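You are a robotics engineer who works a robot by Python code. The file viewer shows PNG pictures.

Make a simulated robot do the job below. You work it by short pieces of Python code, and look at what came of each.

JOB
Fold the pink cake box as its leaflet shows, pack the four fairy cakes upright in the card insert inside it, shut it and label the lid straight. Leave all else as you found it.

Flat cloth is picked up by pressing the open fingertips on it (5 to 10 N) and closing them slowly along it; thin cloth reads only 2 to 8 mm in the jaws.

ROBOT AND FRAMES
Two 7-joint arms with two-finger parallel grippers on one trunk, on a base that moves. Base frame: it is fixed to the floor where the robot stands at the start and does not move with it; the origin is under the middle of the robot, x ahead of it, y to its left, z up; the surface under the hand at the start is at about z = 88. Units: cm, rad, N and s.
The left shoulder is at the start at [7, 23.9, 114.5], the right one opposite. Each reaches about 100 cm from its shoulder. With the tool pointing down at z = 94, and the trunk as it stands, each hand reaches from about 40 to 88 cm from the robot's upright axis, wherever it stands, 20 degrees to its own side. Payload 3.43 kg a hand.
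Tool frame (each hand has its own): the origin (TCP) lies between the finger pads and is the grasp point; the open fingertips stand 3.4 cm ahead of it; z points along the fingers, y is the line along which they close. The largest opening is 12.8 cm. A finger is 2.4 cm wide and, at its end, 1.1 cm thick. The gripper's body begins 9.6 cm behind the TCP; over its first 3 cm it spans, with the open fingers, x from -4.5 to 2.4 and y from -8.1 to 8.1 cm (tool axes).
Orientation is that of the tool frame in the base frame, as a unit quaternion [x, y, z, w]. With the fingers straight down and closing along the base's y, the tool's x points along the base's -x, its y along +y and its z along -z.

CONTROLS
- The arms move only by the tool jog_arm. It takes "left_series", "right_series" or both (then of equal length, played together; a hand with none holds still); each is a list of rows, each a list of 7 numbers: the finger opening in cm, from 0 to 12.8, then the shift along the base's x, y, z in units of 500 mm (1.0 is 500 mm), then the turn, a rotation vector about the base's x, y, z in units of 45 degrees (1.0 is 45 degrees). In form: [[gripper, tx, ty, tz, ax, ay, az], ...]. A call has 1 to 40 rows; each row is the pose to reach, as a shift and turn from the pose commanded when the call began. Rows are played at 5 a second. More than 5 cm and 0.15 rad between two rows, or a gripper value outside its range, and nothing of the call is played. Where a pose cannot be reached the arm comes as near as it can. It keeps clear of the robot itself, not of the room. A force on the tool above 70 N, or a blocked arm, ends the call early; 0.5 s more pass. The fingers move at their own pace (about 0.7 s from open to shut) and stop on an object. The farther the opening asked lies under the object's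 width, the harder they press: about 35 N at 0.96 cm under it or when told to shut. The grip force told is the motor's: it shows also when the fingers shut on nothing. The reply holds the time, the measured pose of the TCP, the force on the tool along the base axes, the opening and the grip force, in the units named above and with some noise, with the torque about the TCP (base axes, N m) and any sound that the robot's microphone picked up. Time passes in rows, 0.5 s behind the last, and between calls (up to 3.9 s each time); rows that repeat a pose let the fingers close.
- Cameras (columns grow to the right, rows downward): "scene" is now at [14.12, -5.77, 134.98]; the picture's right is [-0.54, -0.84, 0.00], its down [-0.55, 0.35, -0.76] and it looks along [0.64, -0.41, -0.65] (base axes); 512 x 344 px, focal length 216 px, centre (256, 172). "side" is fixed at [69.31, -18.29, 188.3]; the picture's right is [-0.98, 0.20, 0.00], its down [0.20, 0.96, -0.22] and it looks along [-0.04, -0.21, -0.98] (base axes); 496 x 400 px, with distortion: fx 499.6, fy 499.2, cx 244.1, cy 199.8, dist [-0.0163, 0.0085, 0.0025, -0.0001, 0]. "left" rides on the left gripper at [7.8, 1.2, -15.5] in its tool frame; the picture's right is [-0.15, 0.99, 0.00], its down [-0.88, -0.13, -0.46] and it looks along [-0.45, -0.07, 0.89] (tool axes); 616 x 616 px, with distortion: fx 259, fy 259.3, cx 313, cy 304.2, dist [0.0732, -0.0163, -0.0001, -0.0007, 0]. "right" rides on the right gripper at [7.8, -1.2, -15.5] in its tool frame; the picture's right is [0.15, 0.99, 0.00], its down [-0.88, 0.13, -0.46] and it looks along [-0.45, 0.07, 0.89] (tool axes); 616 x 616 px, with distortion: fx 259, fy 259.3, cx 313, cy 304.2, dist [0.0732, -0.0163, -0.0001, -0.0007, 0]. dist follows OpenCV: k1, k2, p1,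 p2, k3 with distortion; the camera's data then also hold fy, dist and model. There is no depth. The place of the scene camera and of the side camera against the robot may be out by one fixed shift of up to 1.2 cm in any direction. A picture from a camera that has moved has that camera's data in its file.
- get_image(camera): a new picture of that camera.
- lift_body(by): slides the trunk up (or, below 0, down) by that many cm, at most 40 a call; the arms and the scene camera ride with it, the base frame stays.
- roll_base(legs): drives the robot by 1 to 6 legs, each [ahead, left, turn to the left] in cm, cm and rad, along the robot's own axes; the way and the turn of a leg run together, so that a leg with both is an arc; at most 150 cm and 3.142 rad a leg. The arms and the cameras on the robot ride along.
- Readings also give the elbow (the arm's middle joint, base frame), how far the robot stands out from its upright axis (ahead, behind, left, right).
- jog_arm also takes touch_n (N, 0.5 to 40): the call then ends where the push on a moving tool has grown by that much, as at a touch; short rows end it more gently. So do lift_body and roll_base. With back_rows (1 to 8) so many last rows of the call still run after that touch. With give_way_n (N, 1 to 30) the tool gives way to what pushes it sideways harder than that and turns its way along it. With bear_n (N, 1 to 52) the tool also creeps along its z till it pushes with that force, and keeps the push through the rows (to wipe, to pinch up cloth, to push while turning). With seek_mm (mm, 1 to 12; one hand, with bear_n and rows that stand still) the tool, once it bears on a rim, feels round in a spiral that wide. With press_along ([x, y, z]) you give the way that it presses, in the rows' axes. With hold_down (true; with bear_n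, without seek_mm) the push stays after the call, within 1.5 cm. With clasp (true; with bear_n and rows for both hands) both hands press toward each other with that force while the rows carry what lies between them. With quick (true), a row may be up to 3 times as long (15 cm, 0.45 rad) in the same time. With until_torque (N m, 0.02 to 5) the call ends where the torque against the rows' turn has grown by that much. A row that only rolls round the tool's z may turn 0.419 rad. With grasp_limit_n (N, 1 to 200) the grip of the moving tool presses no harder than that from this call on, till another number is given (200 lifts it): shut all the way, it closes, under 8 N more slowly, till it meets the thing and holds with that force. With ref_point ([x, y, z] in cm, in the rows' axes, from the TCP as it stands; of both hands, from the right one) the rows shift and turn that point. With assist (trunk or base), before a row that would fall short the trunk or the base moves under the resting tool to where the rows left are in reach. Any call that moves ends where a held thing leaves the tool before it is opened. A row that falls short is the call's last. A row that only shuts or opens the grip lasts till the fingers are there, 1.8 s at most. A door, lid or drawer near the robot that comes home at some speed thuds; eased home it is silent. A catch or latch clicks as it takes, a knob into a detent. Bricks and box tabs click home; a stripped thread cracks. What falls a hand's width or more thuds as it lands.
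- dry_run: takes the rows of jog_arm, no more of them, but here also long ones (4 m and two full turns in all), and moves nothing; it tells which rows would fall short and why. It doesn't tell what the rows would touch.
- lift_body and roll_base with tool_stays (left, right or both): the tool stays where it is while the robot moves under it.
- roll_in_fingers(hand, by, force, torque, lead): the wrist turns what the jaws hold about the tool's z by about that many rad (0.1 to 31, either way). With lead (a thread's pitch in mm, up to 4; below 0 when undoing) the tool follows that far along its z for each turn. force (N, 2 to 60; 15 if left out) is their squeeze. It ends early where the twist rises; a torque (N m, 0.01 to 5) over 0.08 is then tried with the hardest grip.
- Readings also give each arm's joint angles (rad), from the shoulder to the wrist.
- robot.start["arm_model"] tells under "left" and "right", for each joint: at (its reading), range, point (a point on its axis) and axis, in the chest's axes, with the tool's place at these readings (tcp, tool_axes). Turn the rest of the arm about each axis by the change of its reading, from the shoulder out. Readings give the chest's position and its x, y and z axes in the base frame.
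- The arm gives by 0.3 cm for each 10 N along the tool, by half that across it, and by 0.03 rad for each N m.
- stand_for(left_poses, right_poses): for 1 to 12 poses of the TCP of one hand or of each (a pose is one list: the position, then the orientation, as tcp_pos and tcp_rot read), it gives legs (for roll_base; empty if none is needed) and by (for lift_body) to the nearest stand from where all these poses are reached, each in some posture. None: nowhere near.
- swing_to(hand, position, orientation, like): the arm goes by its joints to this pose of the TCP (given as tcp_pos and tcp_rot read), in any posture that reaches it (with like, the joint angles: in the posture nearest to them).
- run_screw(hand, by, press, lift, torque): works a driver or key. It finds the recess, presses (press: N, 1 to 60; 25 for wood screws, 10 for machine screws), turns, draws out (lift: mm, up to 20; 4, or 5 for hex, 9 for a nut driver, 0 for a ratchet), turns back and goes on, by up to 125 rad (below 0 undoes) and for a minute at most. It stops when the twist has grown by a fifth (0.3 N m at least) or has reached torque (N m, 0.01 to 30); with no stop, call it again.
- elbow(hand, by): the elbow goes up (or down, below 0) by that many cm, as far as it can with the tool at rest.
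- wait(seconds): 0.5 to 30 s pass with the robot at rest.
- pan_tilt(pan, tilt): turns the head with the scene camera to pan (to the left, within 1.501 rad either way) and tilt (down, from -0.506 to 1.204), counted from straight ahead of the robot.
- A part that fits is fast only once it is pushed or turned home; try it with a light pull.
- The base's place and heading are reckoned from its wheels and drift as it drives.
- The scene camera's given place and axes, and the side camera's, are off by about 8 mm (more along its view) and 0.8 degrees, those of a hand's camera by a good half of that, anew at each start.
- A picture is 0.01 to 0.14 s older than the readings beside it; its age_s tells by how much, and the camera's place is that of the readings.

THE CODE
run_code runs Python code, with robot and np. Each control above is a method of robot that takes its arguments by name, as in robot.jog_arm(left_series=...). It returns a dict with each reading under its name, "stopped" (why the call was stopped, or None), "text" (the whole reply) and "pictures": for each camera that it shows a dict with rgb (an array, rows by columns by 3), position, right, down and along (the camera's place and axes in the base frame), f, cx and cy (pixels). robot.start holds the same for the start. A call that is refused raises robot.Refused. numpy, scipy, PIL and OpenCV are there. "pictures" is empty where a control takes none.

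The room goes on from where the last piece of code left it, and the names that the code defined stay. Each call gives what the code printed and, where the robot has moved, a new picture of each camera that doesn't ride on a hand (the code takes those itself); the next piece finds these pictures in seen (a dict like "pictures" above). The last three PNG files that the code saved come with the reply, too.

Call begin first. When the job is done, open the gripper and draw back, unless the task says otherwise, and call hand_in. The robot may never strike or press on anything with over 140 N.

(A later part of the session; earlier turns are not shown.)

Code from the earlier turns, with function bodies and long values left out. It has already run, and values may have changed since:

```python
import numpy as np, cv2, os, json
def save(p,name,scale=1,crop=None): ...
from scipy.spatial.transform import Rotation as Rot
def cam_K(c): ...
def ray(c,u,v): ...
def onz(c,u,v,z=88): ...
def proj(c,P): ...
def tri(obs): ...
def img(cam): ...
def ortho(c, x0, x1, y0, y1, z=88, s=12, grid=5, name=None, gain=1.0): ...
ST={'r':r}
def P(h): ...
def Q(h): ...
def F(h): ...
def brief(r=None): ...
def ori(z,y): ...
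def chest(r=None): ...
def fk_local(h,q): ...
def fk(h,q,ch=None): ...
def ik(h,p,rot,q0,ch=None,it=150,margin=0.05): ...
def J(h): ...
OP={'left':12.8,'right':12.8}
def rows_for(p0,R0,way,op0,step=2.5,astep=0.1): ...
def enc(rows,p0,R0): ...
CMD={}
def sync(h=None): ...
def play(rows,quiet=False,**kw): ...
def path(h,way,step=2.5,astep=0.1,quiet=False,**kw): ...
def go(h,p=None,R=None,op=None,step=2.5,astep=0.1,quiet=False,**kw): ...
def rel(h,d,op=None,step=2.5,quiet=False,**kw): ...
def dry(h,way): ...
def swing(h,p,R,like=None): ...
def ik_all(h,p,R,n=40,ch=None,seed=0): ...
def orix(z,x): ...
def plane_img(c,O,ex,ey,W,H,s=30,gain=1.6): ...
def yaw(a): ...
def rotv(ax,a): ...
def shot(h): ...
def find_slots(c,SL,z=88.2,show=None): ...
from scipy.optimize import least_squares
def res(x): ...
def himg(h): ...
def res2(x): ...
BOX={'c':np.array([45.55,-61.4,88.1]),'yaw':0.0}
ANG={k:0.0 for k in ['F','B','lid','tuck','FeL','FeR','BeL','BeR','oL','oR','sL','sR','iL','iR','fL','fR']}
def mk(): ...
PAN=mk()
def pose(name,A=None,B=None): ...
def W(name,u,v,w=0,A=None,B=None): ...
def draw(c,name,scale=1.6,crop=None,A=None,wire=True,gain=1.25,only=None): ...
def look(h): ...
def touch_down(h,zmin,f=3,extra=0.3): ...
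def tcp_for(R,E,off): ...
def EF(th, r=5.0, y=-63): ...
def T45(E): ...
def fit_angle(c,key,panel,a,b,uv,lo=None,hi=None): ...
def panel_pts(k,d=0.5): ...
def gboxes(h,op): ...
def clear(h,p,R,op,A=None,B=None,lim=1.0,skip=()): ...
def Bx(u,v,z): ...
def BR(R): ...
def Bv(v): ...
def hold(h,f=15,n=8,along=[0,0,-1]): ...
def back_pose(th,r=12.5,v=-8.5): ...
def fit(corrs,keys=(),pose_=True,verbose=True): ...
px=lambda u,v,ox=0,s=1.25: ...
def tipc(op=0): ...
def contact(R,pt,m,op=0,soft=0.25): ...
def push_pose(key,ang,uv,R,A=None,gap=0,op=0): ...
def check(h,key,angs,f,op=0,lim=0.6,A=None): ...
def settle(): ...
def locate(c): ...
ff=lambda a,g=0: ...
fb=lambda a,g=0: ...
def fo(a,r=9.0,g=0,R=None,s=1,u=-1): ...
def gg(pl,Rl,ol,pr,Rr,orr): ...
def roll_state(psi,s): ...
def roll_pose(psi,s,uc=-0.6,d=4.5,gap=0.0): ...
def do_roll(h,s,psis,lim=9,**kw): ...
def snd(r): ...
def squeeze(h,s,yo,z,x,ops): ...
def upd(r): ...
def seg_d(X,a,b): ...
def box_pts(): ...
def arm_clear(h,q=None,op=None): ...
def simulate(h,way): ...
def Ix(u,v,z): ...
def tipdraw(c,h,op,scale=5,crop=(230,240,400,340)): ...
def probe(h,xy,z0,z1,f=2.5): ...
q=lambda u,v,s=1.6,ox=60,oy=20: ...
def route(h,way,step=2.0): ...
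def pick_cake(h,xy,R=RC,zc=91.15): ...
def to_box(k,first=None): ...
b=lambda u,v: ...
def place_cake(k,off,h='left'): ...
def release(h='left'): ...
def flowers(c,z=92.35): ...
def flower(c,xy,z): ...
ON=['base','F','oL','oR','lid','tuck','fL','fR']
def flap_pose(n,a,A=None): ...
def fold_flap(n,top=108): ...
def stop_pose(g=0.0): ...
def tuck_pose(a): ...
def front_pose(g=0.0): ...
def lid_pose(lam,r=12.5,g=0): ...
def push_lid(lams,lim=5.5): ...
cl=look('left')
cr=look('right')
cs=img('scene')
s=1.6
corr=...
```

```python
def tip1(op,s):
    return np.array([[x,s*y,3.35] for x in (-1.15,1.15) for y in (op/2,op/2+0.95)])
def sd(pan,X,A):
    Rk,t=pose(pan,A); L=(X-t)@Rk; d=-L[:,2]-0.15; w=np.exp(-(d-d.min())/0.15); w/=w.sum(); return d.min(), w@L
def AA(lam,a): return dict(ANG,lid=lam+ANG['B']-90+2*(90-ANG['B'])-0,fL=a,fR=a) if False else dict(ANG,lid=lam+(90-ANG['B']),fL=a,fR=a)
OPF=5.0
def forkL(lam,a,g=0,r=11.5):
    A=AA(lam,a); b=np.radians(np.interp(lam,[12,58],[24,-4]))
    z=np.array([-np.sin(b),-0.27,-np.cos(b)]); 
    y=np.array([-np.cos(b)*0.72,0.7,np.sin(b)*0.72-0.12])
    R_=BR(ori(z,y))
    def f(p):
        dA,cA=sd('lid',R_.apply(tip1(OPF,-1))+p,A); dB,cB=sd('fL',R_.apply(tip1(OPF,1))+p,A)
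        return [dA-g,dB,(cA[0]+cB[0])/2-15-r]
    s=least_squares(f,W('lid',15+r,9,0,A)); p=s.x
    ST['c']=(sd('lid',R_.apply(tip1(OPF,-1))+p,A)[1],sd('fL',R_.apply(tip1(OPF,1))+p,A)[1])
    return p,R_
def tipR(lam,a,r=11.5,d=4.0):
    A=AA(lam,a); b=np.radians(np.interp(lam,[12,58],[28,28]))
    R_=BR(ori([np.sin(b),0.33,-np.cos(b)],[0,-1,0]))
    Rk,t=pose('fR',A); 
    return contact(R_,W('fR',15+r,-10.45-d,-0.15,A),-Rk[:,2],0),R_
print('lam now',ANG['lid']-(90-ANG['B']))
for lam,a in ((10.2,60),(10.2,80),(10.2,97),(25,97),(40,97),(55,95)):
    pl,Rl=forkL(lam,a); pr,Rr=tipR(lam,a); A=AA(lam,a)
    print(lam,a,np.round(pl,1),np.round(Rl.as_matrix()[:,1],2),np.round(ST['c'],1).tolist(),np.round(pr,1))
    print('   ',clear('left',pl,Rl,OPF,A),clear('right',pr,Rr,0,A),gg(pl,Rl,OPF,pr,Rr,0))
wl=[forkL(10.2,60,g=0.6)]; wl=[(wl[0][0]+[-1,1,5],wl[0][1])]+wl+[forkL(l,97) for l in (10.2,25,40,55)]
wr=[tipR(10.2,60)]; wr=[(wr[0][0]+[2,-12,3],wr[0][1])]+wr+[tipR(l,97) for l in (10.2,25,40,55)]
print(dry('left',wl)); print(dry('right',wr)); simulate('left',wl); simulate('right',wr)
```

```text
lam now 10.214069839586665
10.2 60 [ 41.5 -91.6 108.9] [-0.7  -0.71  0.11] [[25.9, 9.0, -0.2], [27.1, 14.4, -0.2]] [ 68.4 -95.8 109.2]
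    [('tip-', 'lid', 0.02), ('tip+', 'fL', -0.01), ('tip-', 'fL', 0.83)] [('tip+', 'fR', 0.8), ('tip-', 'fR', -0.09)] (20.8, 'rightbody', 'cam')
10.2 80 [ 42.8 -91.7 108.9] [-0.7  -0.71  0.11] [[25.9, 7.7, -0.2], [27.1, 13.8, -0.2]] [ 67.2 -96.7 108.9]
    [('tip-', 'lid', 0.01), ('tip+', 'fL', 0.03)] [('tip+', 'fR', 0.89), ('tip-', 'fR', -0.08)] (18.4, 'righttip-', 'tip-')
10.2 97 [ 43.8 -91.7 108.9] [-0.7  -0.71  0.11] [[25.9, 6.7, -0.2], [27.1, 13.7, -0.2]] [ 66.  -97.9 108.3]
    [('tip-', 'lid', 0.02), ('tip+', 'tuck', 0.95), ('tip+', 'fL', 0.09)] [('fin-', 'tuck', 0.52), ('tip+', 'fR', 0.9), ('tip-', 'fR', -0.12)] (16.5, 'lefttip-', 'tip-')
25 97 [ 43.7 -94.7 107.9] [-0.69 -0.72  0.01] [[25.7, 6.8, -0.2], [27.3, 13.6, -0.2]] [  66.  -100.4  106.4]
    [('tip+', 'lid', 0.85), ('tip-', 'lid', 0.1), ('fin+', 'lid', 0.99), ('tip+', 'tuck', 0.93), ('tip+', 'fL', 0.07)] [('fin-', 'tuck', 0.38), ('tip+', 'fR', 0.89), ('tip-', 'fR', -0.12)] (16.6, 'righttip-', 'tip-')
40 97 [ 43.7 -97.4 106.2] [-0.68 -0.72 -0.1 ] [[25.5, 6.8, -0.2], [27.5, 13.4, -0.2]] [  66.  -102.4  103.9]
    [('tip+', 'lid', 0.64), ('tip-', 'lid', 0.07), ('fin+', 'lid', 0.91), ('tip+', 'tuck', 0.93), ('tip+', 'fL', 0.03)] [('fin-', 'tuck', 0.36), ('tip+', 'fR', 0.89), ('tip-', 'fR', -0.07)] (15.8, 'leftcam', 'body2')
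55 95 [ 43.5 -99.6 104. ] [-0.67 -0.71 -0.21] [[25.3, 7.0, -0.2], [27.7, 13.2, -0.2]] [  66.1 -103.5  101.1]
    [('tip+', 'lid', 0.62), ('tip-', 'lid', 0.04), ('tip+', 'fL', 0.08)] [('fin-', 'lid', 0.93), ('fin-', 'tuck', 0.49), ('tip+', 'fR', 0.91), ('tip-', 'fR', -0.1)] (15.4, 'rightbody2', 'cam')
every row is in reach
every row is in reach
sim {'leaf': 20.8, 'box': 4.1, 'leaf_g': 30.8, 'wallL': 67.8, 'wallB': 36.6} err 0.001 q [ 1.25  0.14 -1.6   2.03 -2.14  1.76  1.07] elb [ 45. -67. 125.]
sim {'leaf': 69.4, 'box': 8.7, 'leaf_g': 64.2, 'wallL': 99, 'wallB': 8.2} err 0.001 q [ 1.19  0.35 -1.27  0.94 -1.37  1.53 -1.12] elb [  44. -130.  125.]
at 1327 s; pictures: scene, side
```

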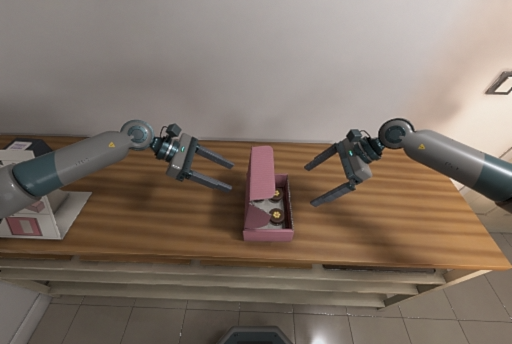

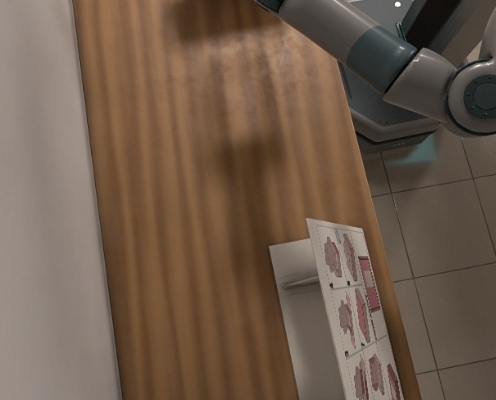

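```python
OPF=5.6
def tipR(lam,a,r=10.8,d=4.0):
    A=AA(lam,a); b=np.radians(24)
    R_=BR(ori([np.sin(b),0.40,-np.cos(b)],[0,-1,0]))
    Rk,t=pose('fR',A); 
    return contact(R_,W('fR',15+r,-10.45-d,-0.15,A),-Rk[:,2],0),R_
fk_=lambda lam,a,g=0: forkL(lam,a,g,10.8)
def chk(h,way,A=None,lim=1.0):
    worst={}
    for p,R_,o in rows_for(*CMD[h],way,OP[h],1.0,0.08):
        for n,k,d in clear(h,p,R_,o,A,lim=lim): worst[(n,k)]=min(worst.get((n,k),9),d)
    return worst
p0,R0=fk_(10.2,58,0.6); wl=[(p0+[-1,4,4],R0,OPF),(p0+[-0.5,0.5,2],R0,OPF),(p0,R0,OPF)]
p1,R1=tipR(10.2,62); wr=[(p1+[3,-12,2],R1,0),(p1+[1.5,0,0.5],R1,0),(p1,R1,0)]
print(chk('left',wl),chk('right',wr))
if min(list(chk('left',wl).values())+list(chk('right',wr).values())+[9])>0.3:
    path('right',wr,step=1.5,quiet=True); path('left',wl,step=1.5)
    cl=look('left'); cr=look('right'); cs=img('scene')
    draw(cl,'l.png',scale=2,crop=(80,0,560,420),only=ON); draw(cr,'r.png',scale=2,crop=(80,0,560,420),only=ON); draw(cs,'s.png',scale=5,crop=(190,100,350,260),wire=False)
```

```text
{('tip-', 'lid'): 0.56, ('tip+', 'fL'): 0.73} {('tip-', 'fR'): 0.75}
t 1337.0 stopped: None
  left p [ 41.6  -91.18 108.23] z [ 0.26 -0.4  -0.88] y [-0.7  -0.7   0.11] F [0.  0.4 0.2] op 5.64 g 0.1 elb [ 37. -49. 123.] q [ 1.11  0.6  -1.4   2.42 -2.23  1.42  0.97]
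  right p [ 68.39 -95.82 108.36] z [-0.37  0.38 -0.85] y [ 0.93  0.15 -0.34] F [-0.3 -0.6 -0.3] op 0.0 g 21.3 elb [  47. -121.  130.] q [ 1.35  0.13 -1.3   0.72 -1.35  1.66 -1.06]
  ! left joints allow a turn about the tool's z of: [5.061, -2.443]
Traceback (most recent call last):
  File "code130", line 18, in <module>
    cl=look('left'); cr=look('right'); cs=img('scene')
  File "code28", line 43, in look
    c=shot(h); return corr(c,CC[h])
                      ~~~~^^^^^^^^^
TypeError: 'list' object is not callable
at 1337 s; pictures: scene, side
```

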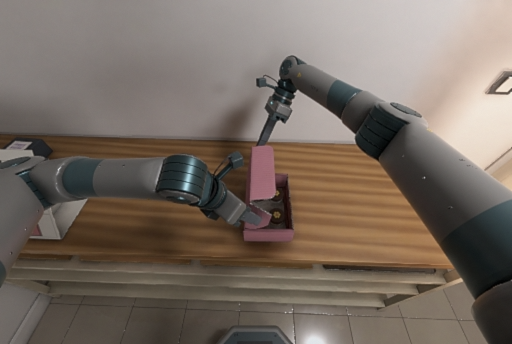

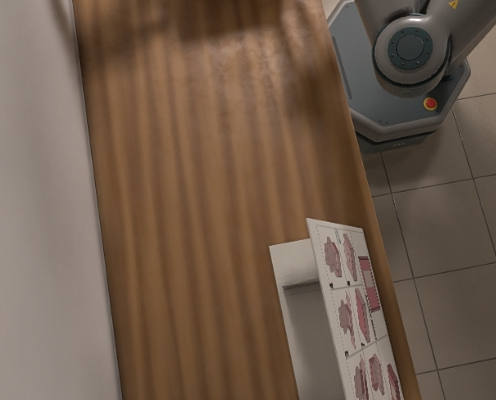

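```python
import linecache,re
for i in range(1,131):
    L=linecache.getlines('code%d'%i)
    for j,l in enumerate(L):
        if l.startswith('def corr('):
            k=j+1
            while k<len(L) and L[k].startswith(' '): k+=1
            src=''.join(L[j:k]); print(i,src)
exec(src,globals())
cl=look('left'); cr=look('right'); cs=img('scene')
draw(cl,'l.png',scale=2,crop=(80,0,560,420),only=ON); draw(cr,'r.png',scale=2,crop=(80,0,560,420),only=ON); draw(cs,'s.png',scale=5,crop=(190,100,350,260),wire=False)
```

```text
17 def corr(c,x):
    R=np.stack([c['right'],c['down'],c['along']],1); U,_,Vt=np.linalg.svd(R); R=U@Vt
    R2=R@Rot.from_rotvec(x[3:6]).as_matrix(); d=dict(c)
    d['position']=np.array(c['position'])+R@x[:3]; d['right'],d['down'],d['along']=R2.T; return d
at 1338 s; pictures: scene, side, l.png, r.png, s.png
```

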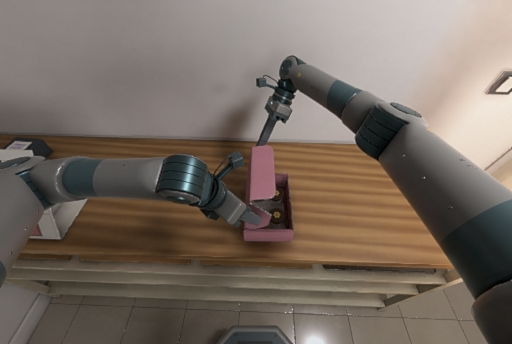

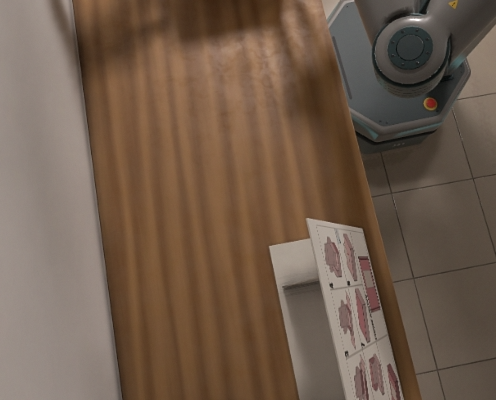

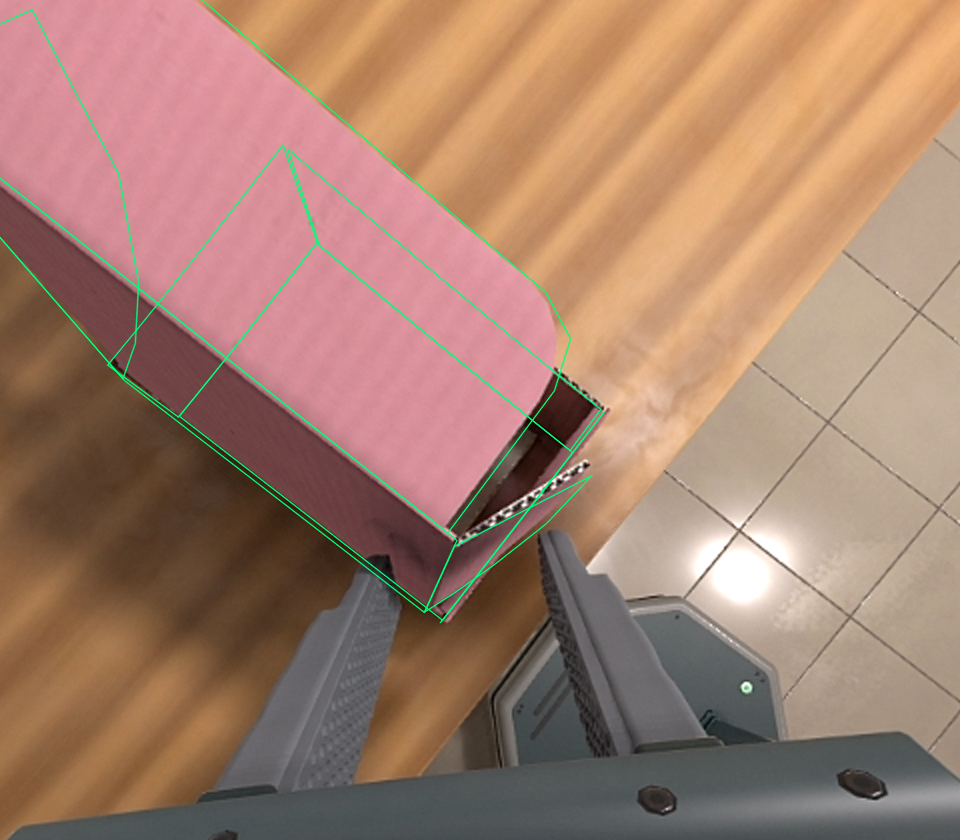

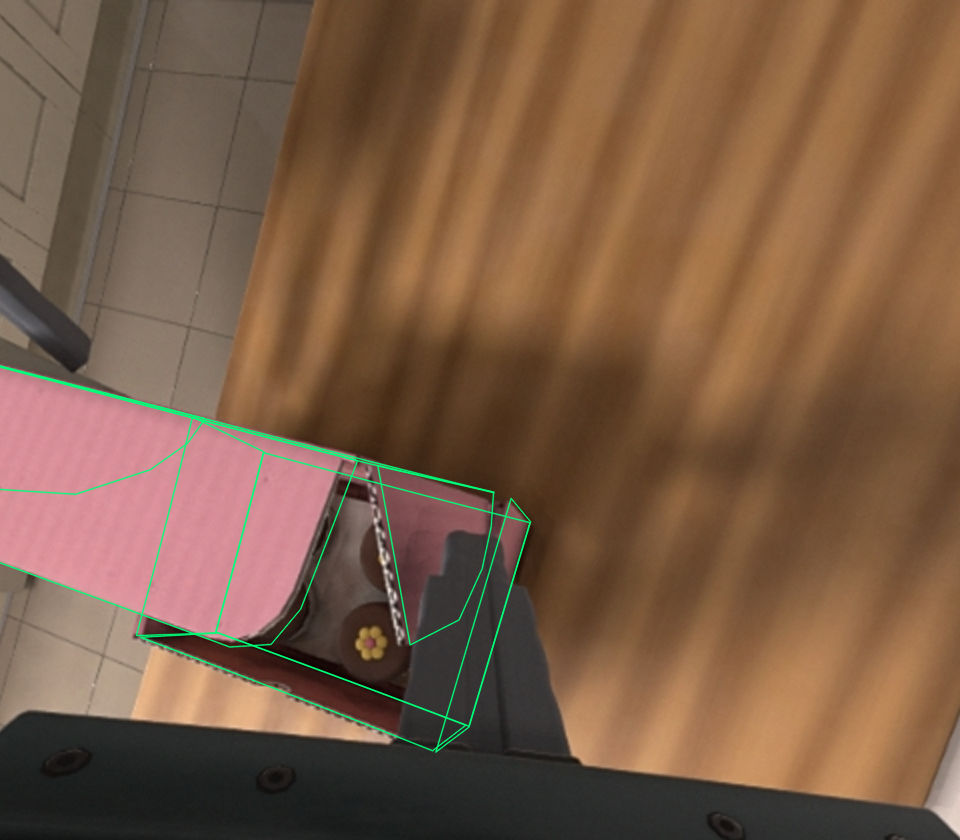

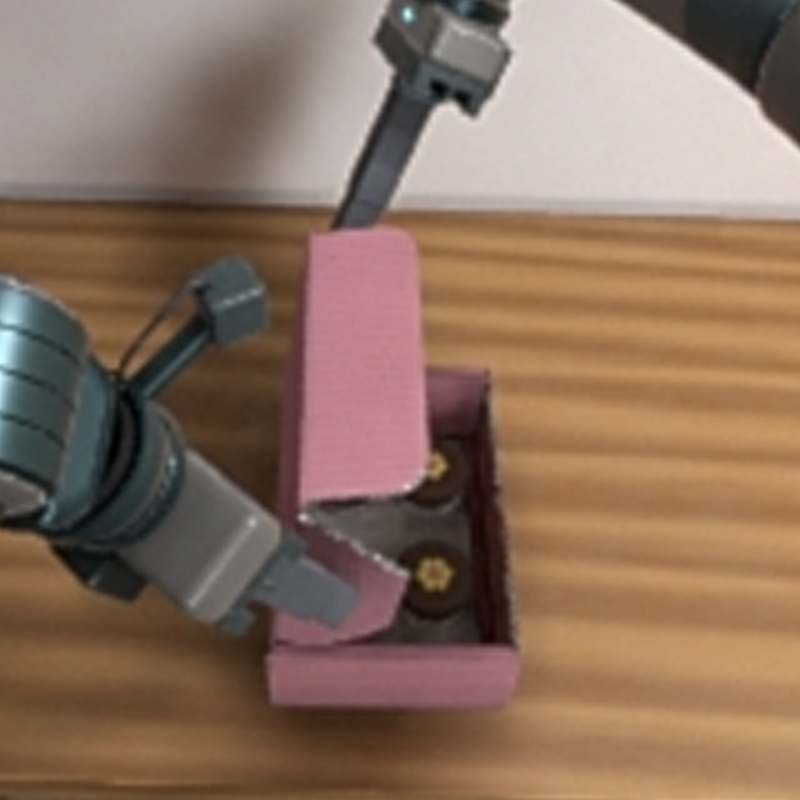

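```python
def both(wl,wr,step=0.3,astep=0.04,**kw):
    L=[];Rr=[]; cl_=(*CMD['left'],OP['left']); cr_=(*CMD['right'],OP['right'])
    for a,b in zip(wl,wr):
        n=max(len(rows_for(cl_[0],cl_[1],[a],cl_[2],step,astep)),len(rows_for(cr_[0],cr_[1],[b],cr_[2],step,astep)))
        def seg(c,w):
            p1=c[0] if w[0] is None else np.array(w[0],float); R1=c[1] if w[1] is None else w[1]; o=c[2] if len(w)<3 or w[2] is None else w[2]
            rv=(R1*c[1].inv()).as_rotvec()
            return [(c[0]+(p1-c[0])*k/n,Rot.from_rotvec(rv*k/n)*c[1],o) for k in range(1,n+1)]
        L+=seg(cl_,a); Rr+=seg(cr_,b); cl_=L[-1]; cr_=Rr[-1]
    return play({'left':L,'right':Rr},quiet=True,**kw)
def fr(tag=''): print(tag,'L',F('left'),'R',F('right'),ST['r']['stopped'])
def pics(A=None):
    global cl,cr,cs
    cl=look('left'); cr=look('right'); cs=img('scene')
    draw(cl,'l.png',scale=2,crop=(80,0,560,420),only=ON,A=A); draw(cr,'r.png',scale=2,crop=(80,0,560,420),only=ON,A=A); draw(cs,'s.png',scale=5,crop=(190,100,350,260),wire=False)
for al,ar in ((72,75),(84,86),(96,98)):
    both([fk_(10.2,al,0.25)],[tipR(10.2,ar)]); fr(al)
pics(AA(10.2,96))
```

```text
72 L [-0.5 -0.2 -0.8] R [-0.4 -0.6  1.2] None
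84 L [-1.4  0.8 -0.7] R [ 0.6 -0.5  0. ] None
96 L [-1.2 -0.8 -0.8] R [1.7 0.3 0. ] None
at 1344 s; pictures: scene, side, l.png, r.png, s.png
```

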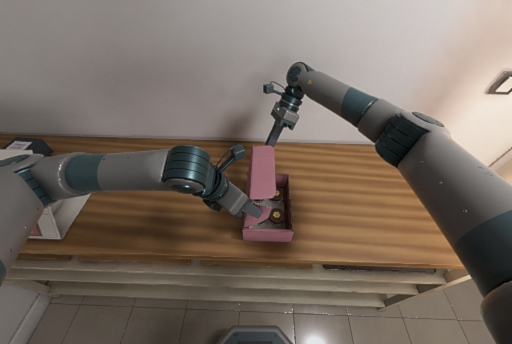

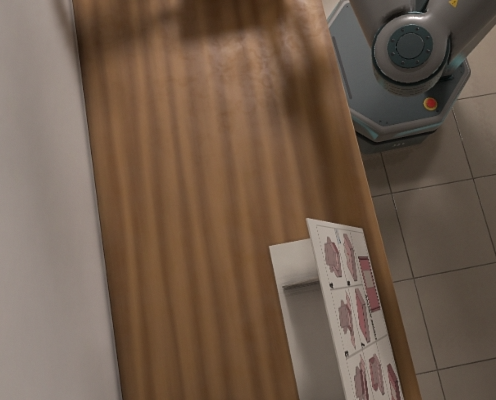

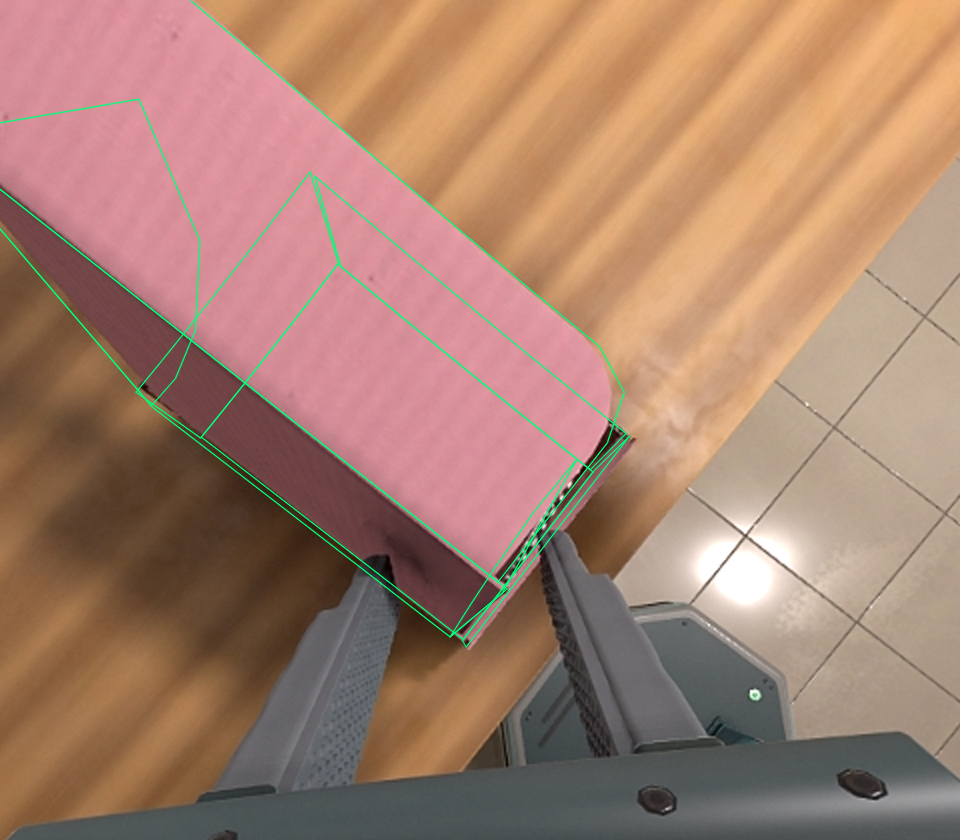

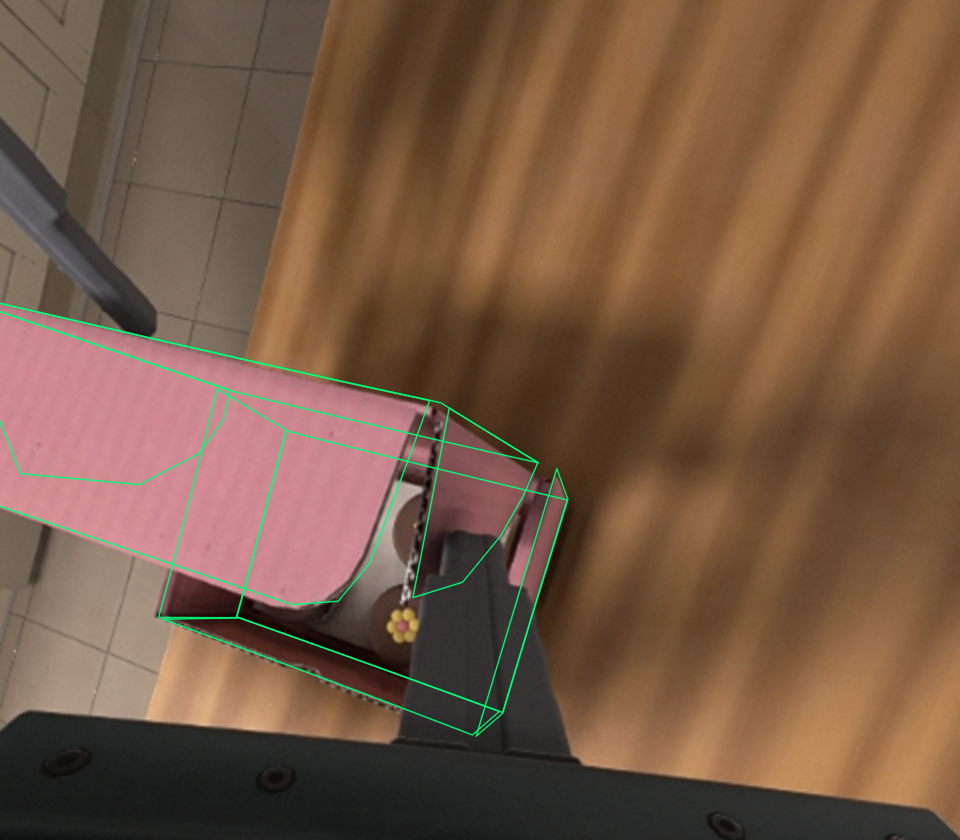

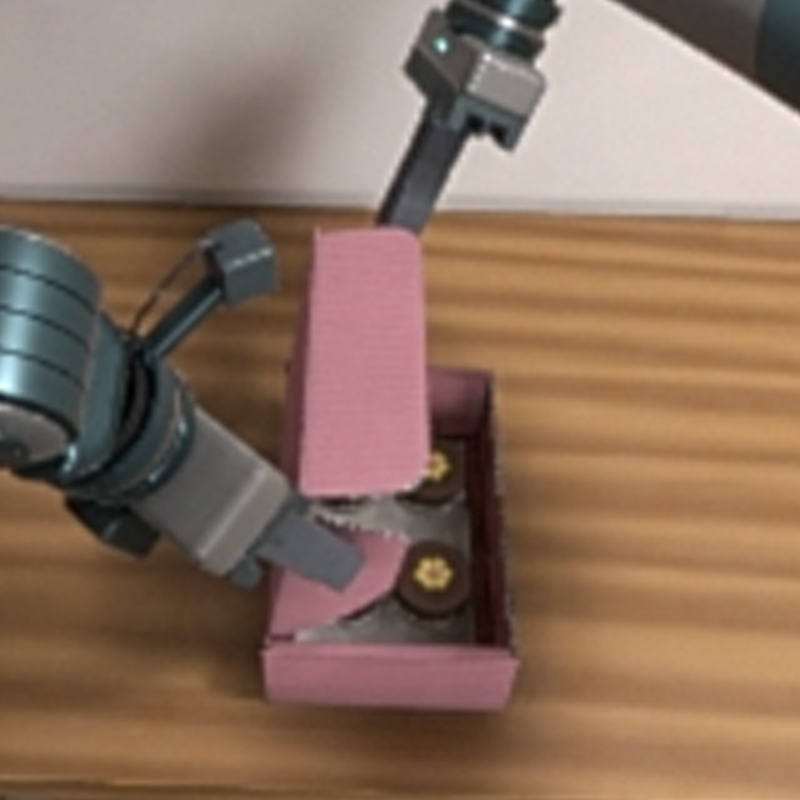

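```python
for lam in (14,19,24,28):
    both([fk_(lam,99,0.0)],[tipR(lam,98.5)]); fr(lam)
    if np.linalg.norm(F('left'))>7: break
pics(AA(lam,97))
```

```text
14 L [-1.6  1.  -0.1] R [0.8 0.2 2.4] None
19 L [-1.4 -0.1 -0.5] R [0.8 1.1 0.9] None
24 L [-1.9  3.1  1.4] R [ 1.1 -1.4 -0.5] None
28 L [-1.2  0.   2.4] R [ 1.2 -1.   2.9] None
at 1350 s; pictures: scene, side, l.png, r.png, s.png
```

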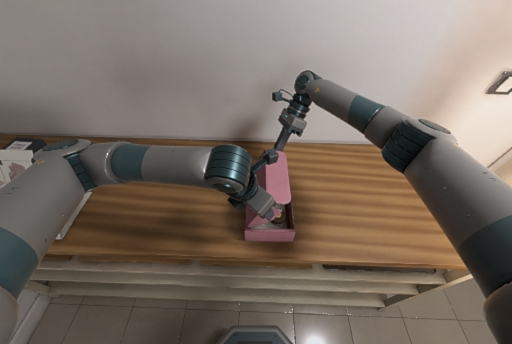

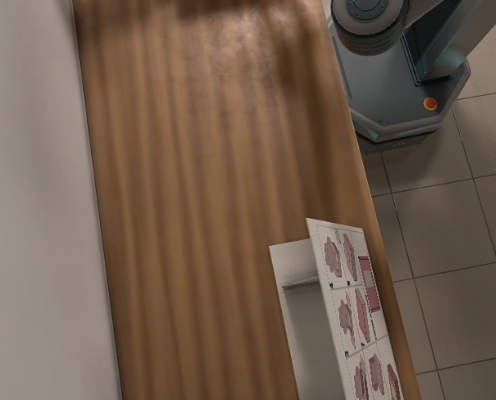

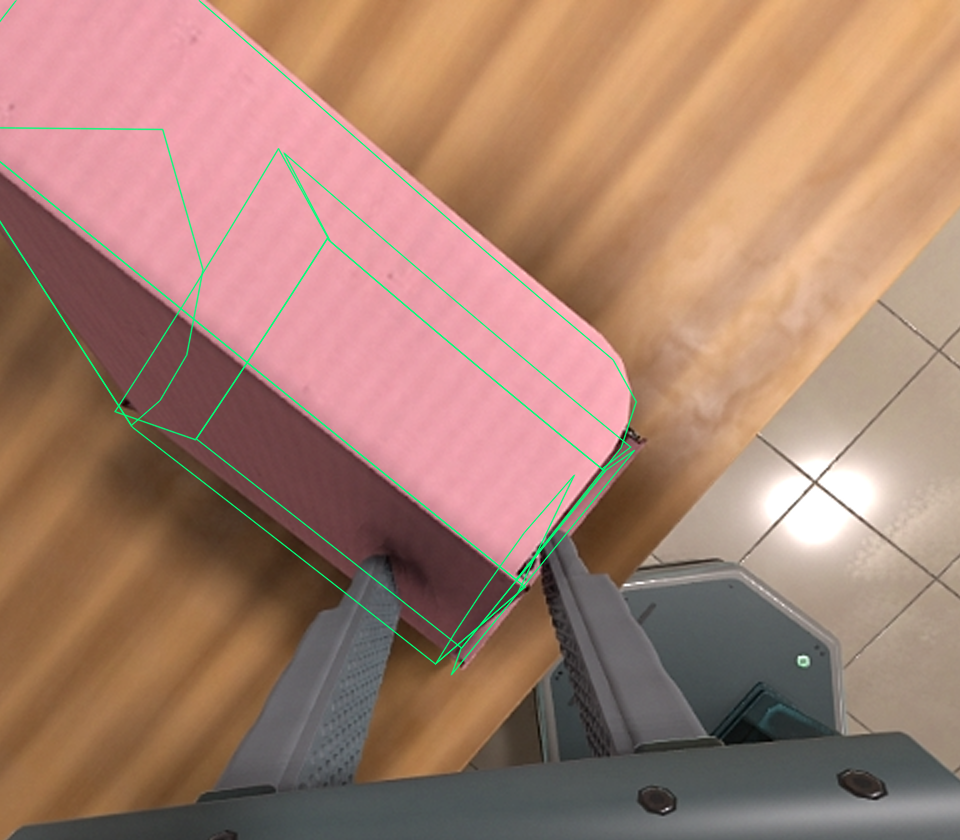

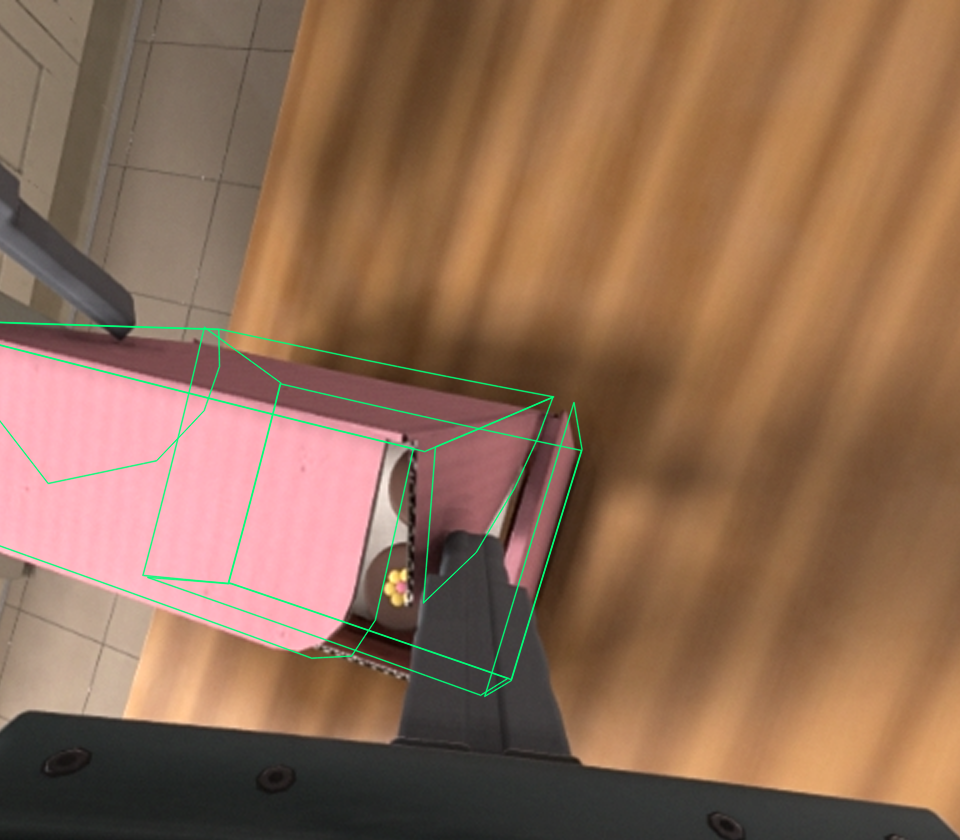

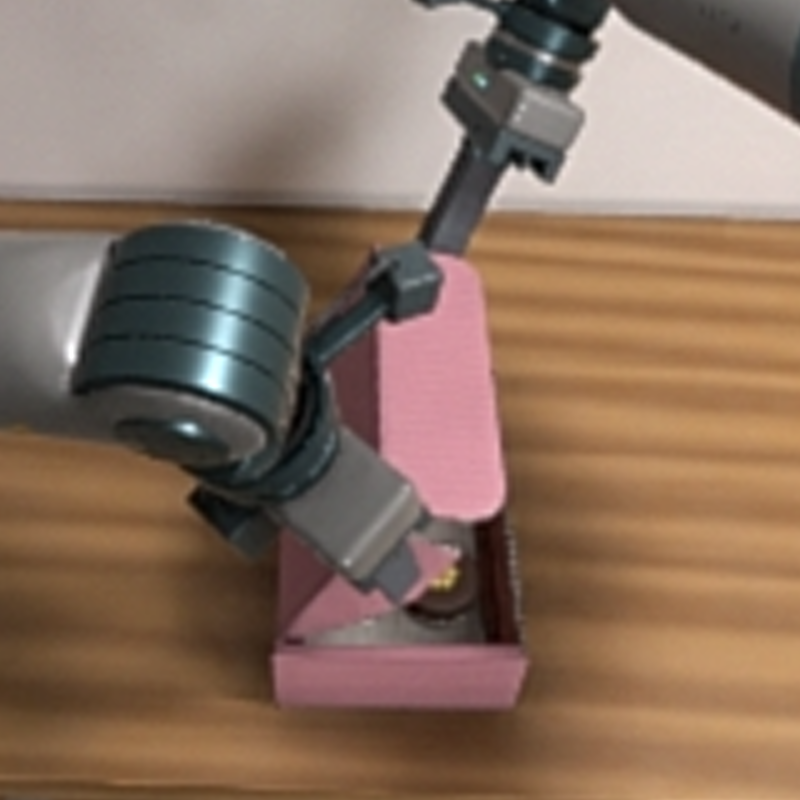

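```python
def px(x,y): return (x/2+80,y/2)
cc=[(cl,'lid',(30,10.45,-0.15),px(522,587)),(cr,'lid',(30,-10.45,-0.15),px(404,434)),(cl,'F',(-14.95,11.3,0),px(641,438)),(cr,'B',(15,-11.3,0),px(562,413)),(cr,'B',(15,11.3,0),px(196,341)),(cl,'B',(15,-11.3,0),px(124,402))]
ANG['B']=89.5
fit(cc,keys=('lid',)); 
lam0=ANG['lid']-(90-ANG['B']); print(lam0, np.round(fk_(lam0,99)[0]-P('left'),2), np.round(tipR(lam0,98.5)[0]-P('right'),2))
```

```text
[ 53.69 -98.75  90.28  24.83] rms 0.123
24.329449174747786 [-0.07 -0.31  0.55] [-0.16 -0.18  0.54]
at 1350 s; pictures: none, as the robot has not moved
```

```python
fk_=lambda lam,a,g=0: forkL(lam,a,g,10.3)
for lam in (29,35,41,46):
    both([fk_(lam,97,0.0)],[tipR(lam,96.5,r=10.3)]); fr(lam)
    if np.linalg.norm(F('left'))>7: break
pics(AA(lam,96))
```

```text
29 L [-0.2  1.9  1.5] R [ 1.2 -0.3 -0.5] None
35 L [-1.2  0.1  2.2] R [ 1.6 -0.5  0.5] None
41 L [-1.1  1.2  1.9] R [ 1.2 -1.6 -0.6] None
46 L [-0.1  1.4  3. ] R [ 1.3 -0.4  0.2] None
at 1356 s; pictures: scene, side, l.png, r.png, s.png
```

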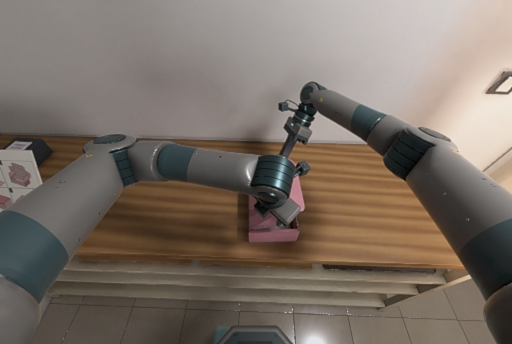

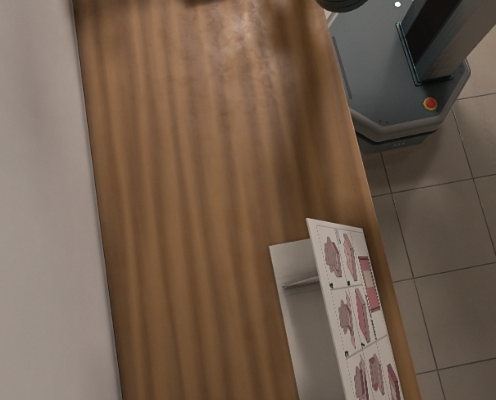

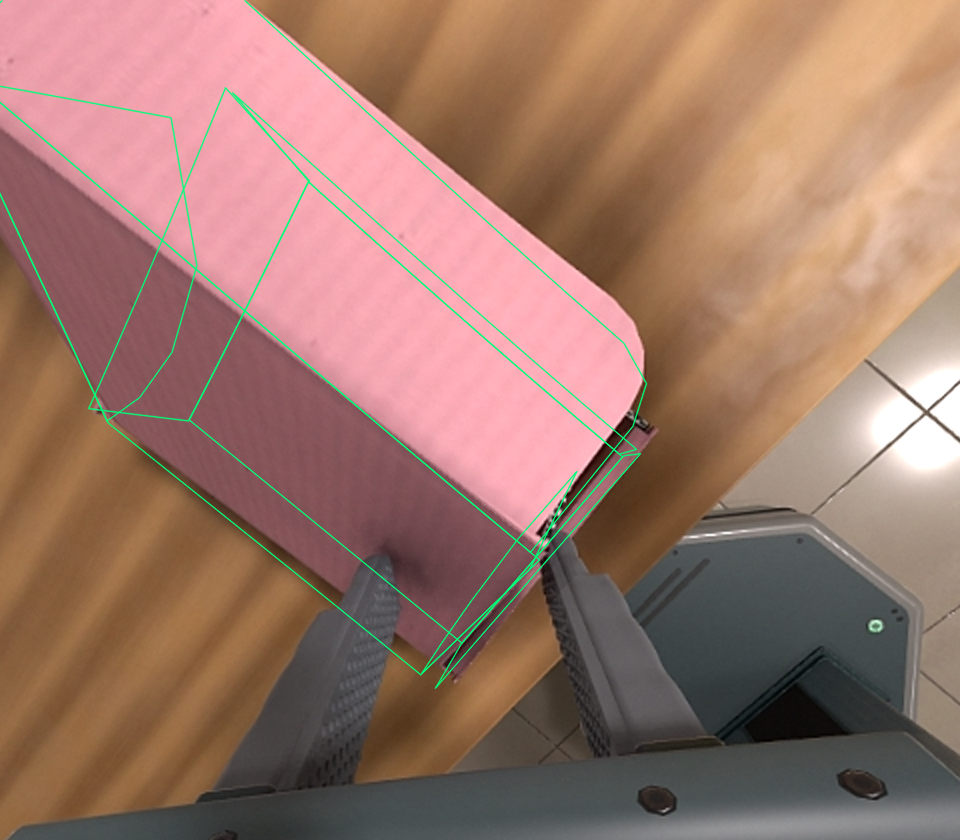

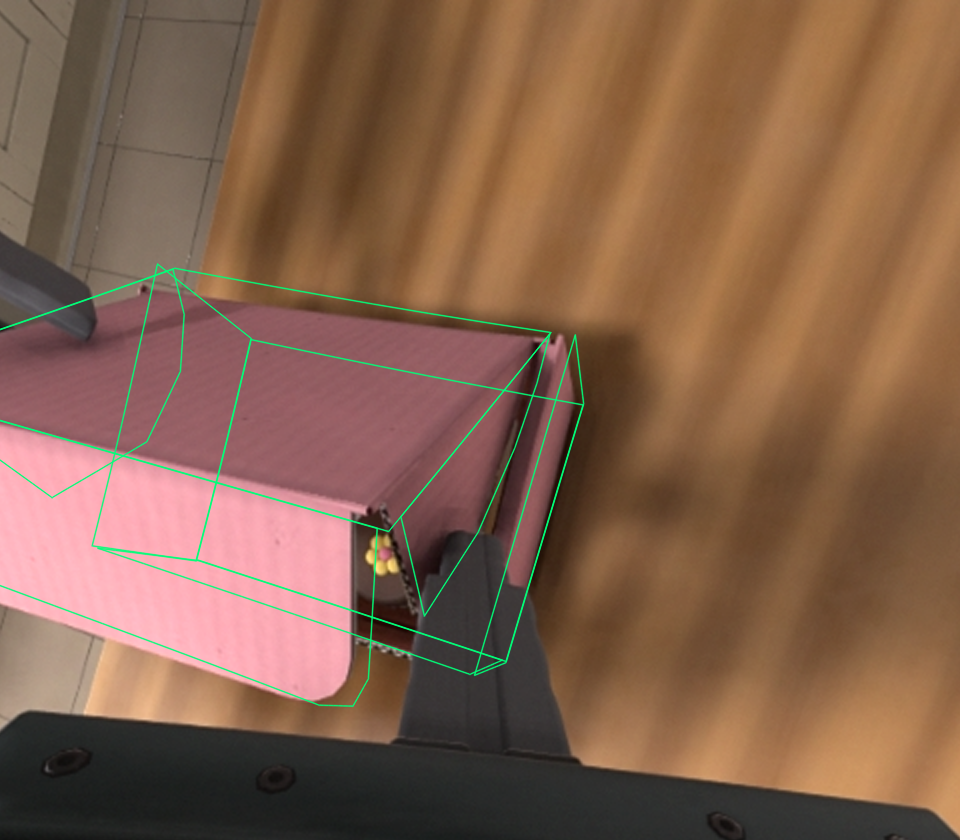

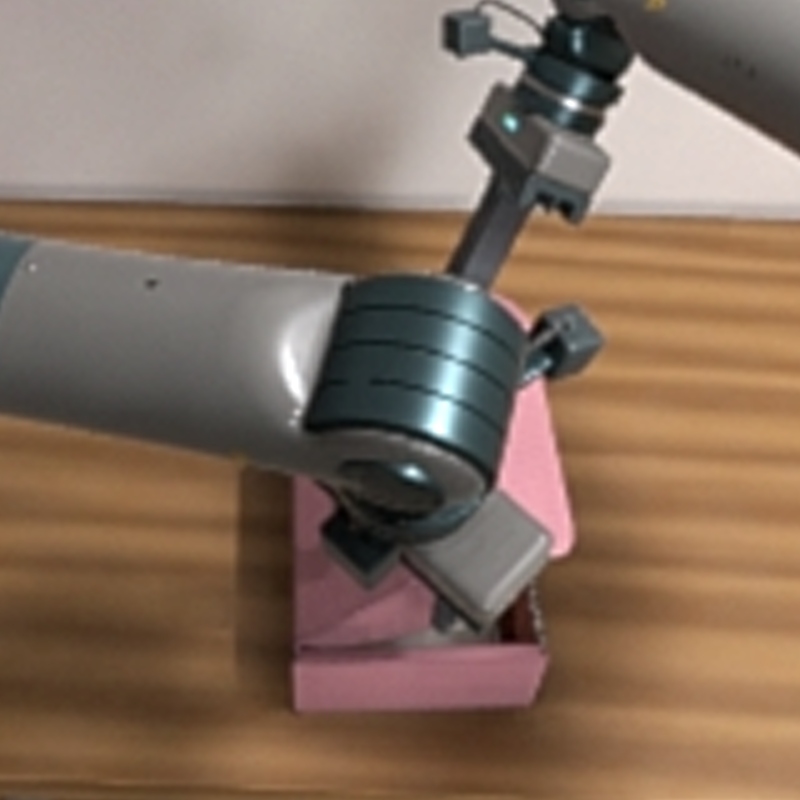

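```python
cc=[(cl,'lid',(30,10.45,-0.15),px(546,543)),(cr,'lid',(30,-10.45,-0.15),px(371,509)),(cl,'F',(-14.95,11.3,0),px(653,429)),(cr,'B',(15,-11.3,0),px(557,339)),(cr,'B',(15,11.3,0),px(144,288)),(cl,'B',(15,-11.3,0),px(98,409)),(cl,'B',(15,11.3,0),px(454,679))]
fit(cc,keys=('lid',)); 
lam0=ANG['lid']-(90-ANG['B']); print(lam0, np.round(fk_(lam0,97)[0]-P('left'),2), np.round(tipR(lam0,96.5,r=10.3)[0]-P('right'),2))
for lam in (47,53,58):
    pl,Rl=fk_(lam,95,0.0); pr,Rr=tipR(lam,94,r=10.5,d=3.3)
    print(clear('left',pl,Rl,OPF,AA(lam,95),lim=1.5,skip=('lid','fL')),clear('right',pr,Rr,0,AA(lam,95),lim=1.5,skip=('fR',)))
    both([(pl,Rl)],[(pr,Rr)]); fr(lam)
    if np.linalg.norm(F('left'))>7: break
pics(AA(lam,94))
```

```text
[ 53.48 -99.48  92.58  43.6 ] rms 0.124
43.09982799548722 [-0.18 -0.69  0.4 ] [-0.2   0.09  0.49]
[('tip+', 'tuck', 1.36), ('fin+', 'tuck', 1.23)] [('fin-', 'lid', 0.74), ('fin-', 'tuck', 1.07)]
47 L [-0.9  1.4  2.7] R [ 0.6  0.7 -0.1] None
[('tip+', 'tuck', 1.41), ('fin+', 'tuck', 1.29)] [('tip-', 'lid', 1.31), ('fin-', 'lid', 0.55), ('fin-', 'tuck', 1.02)]
53 L [-0.2  1.1  3.4] R [ 1.4  0.2 -1.1] None
[('tip+', 'tuck', 1.47), ('fin+', 'tuck', 1.36)] [('tip-', 'lid', 1.18), ('fin-', 'lid', 0.54), ('fin-', 'tuck', 0.99), ('tip+', 'oR', 1.37), ('tip+', 'sR', 1.37)]
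58 L [-0.6 -1.6  5.1] R [ 0.7 -0.9 -0.5] None
at 1362 s; pictures: scene, side, l.png, r.png, s.png
```

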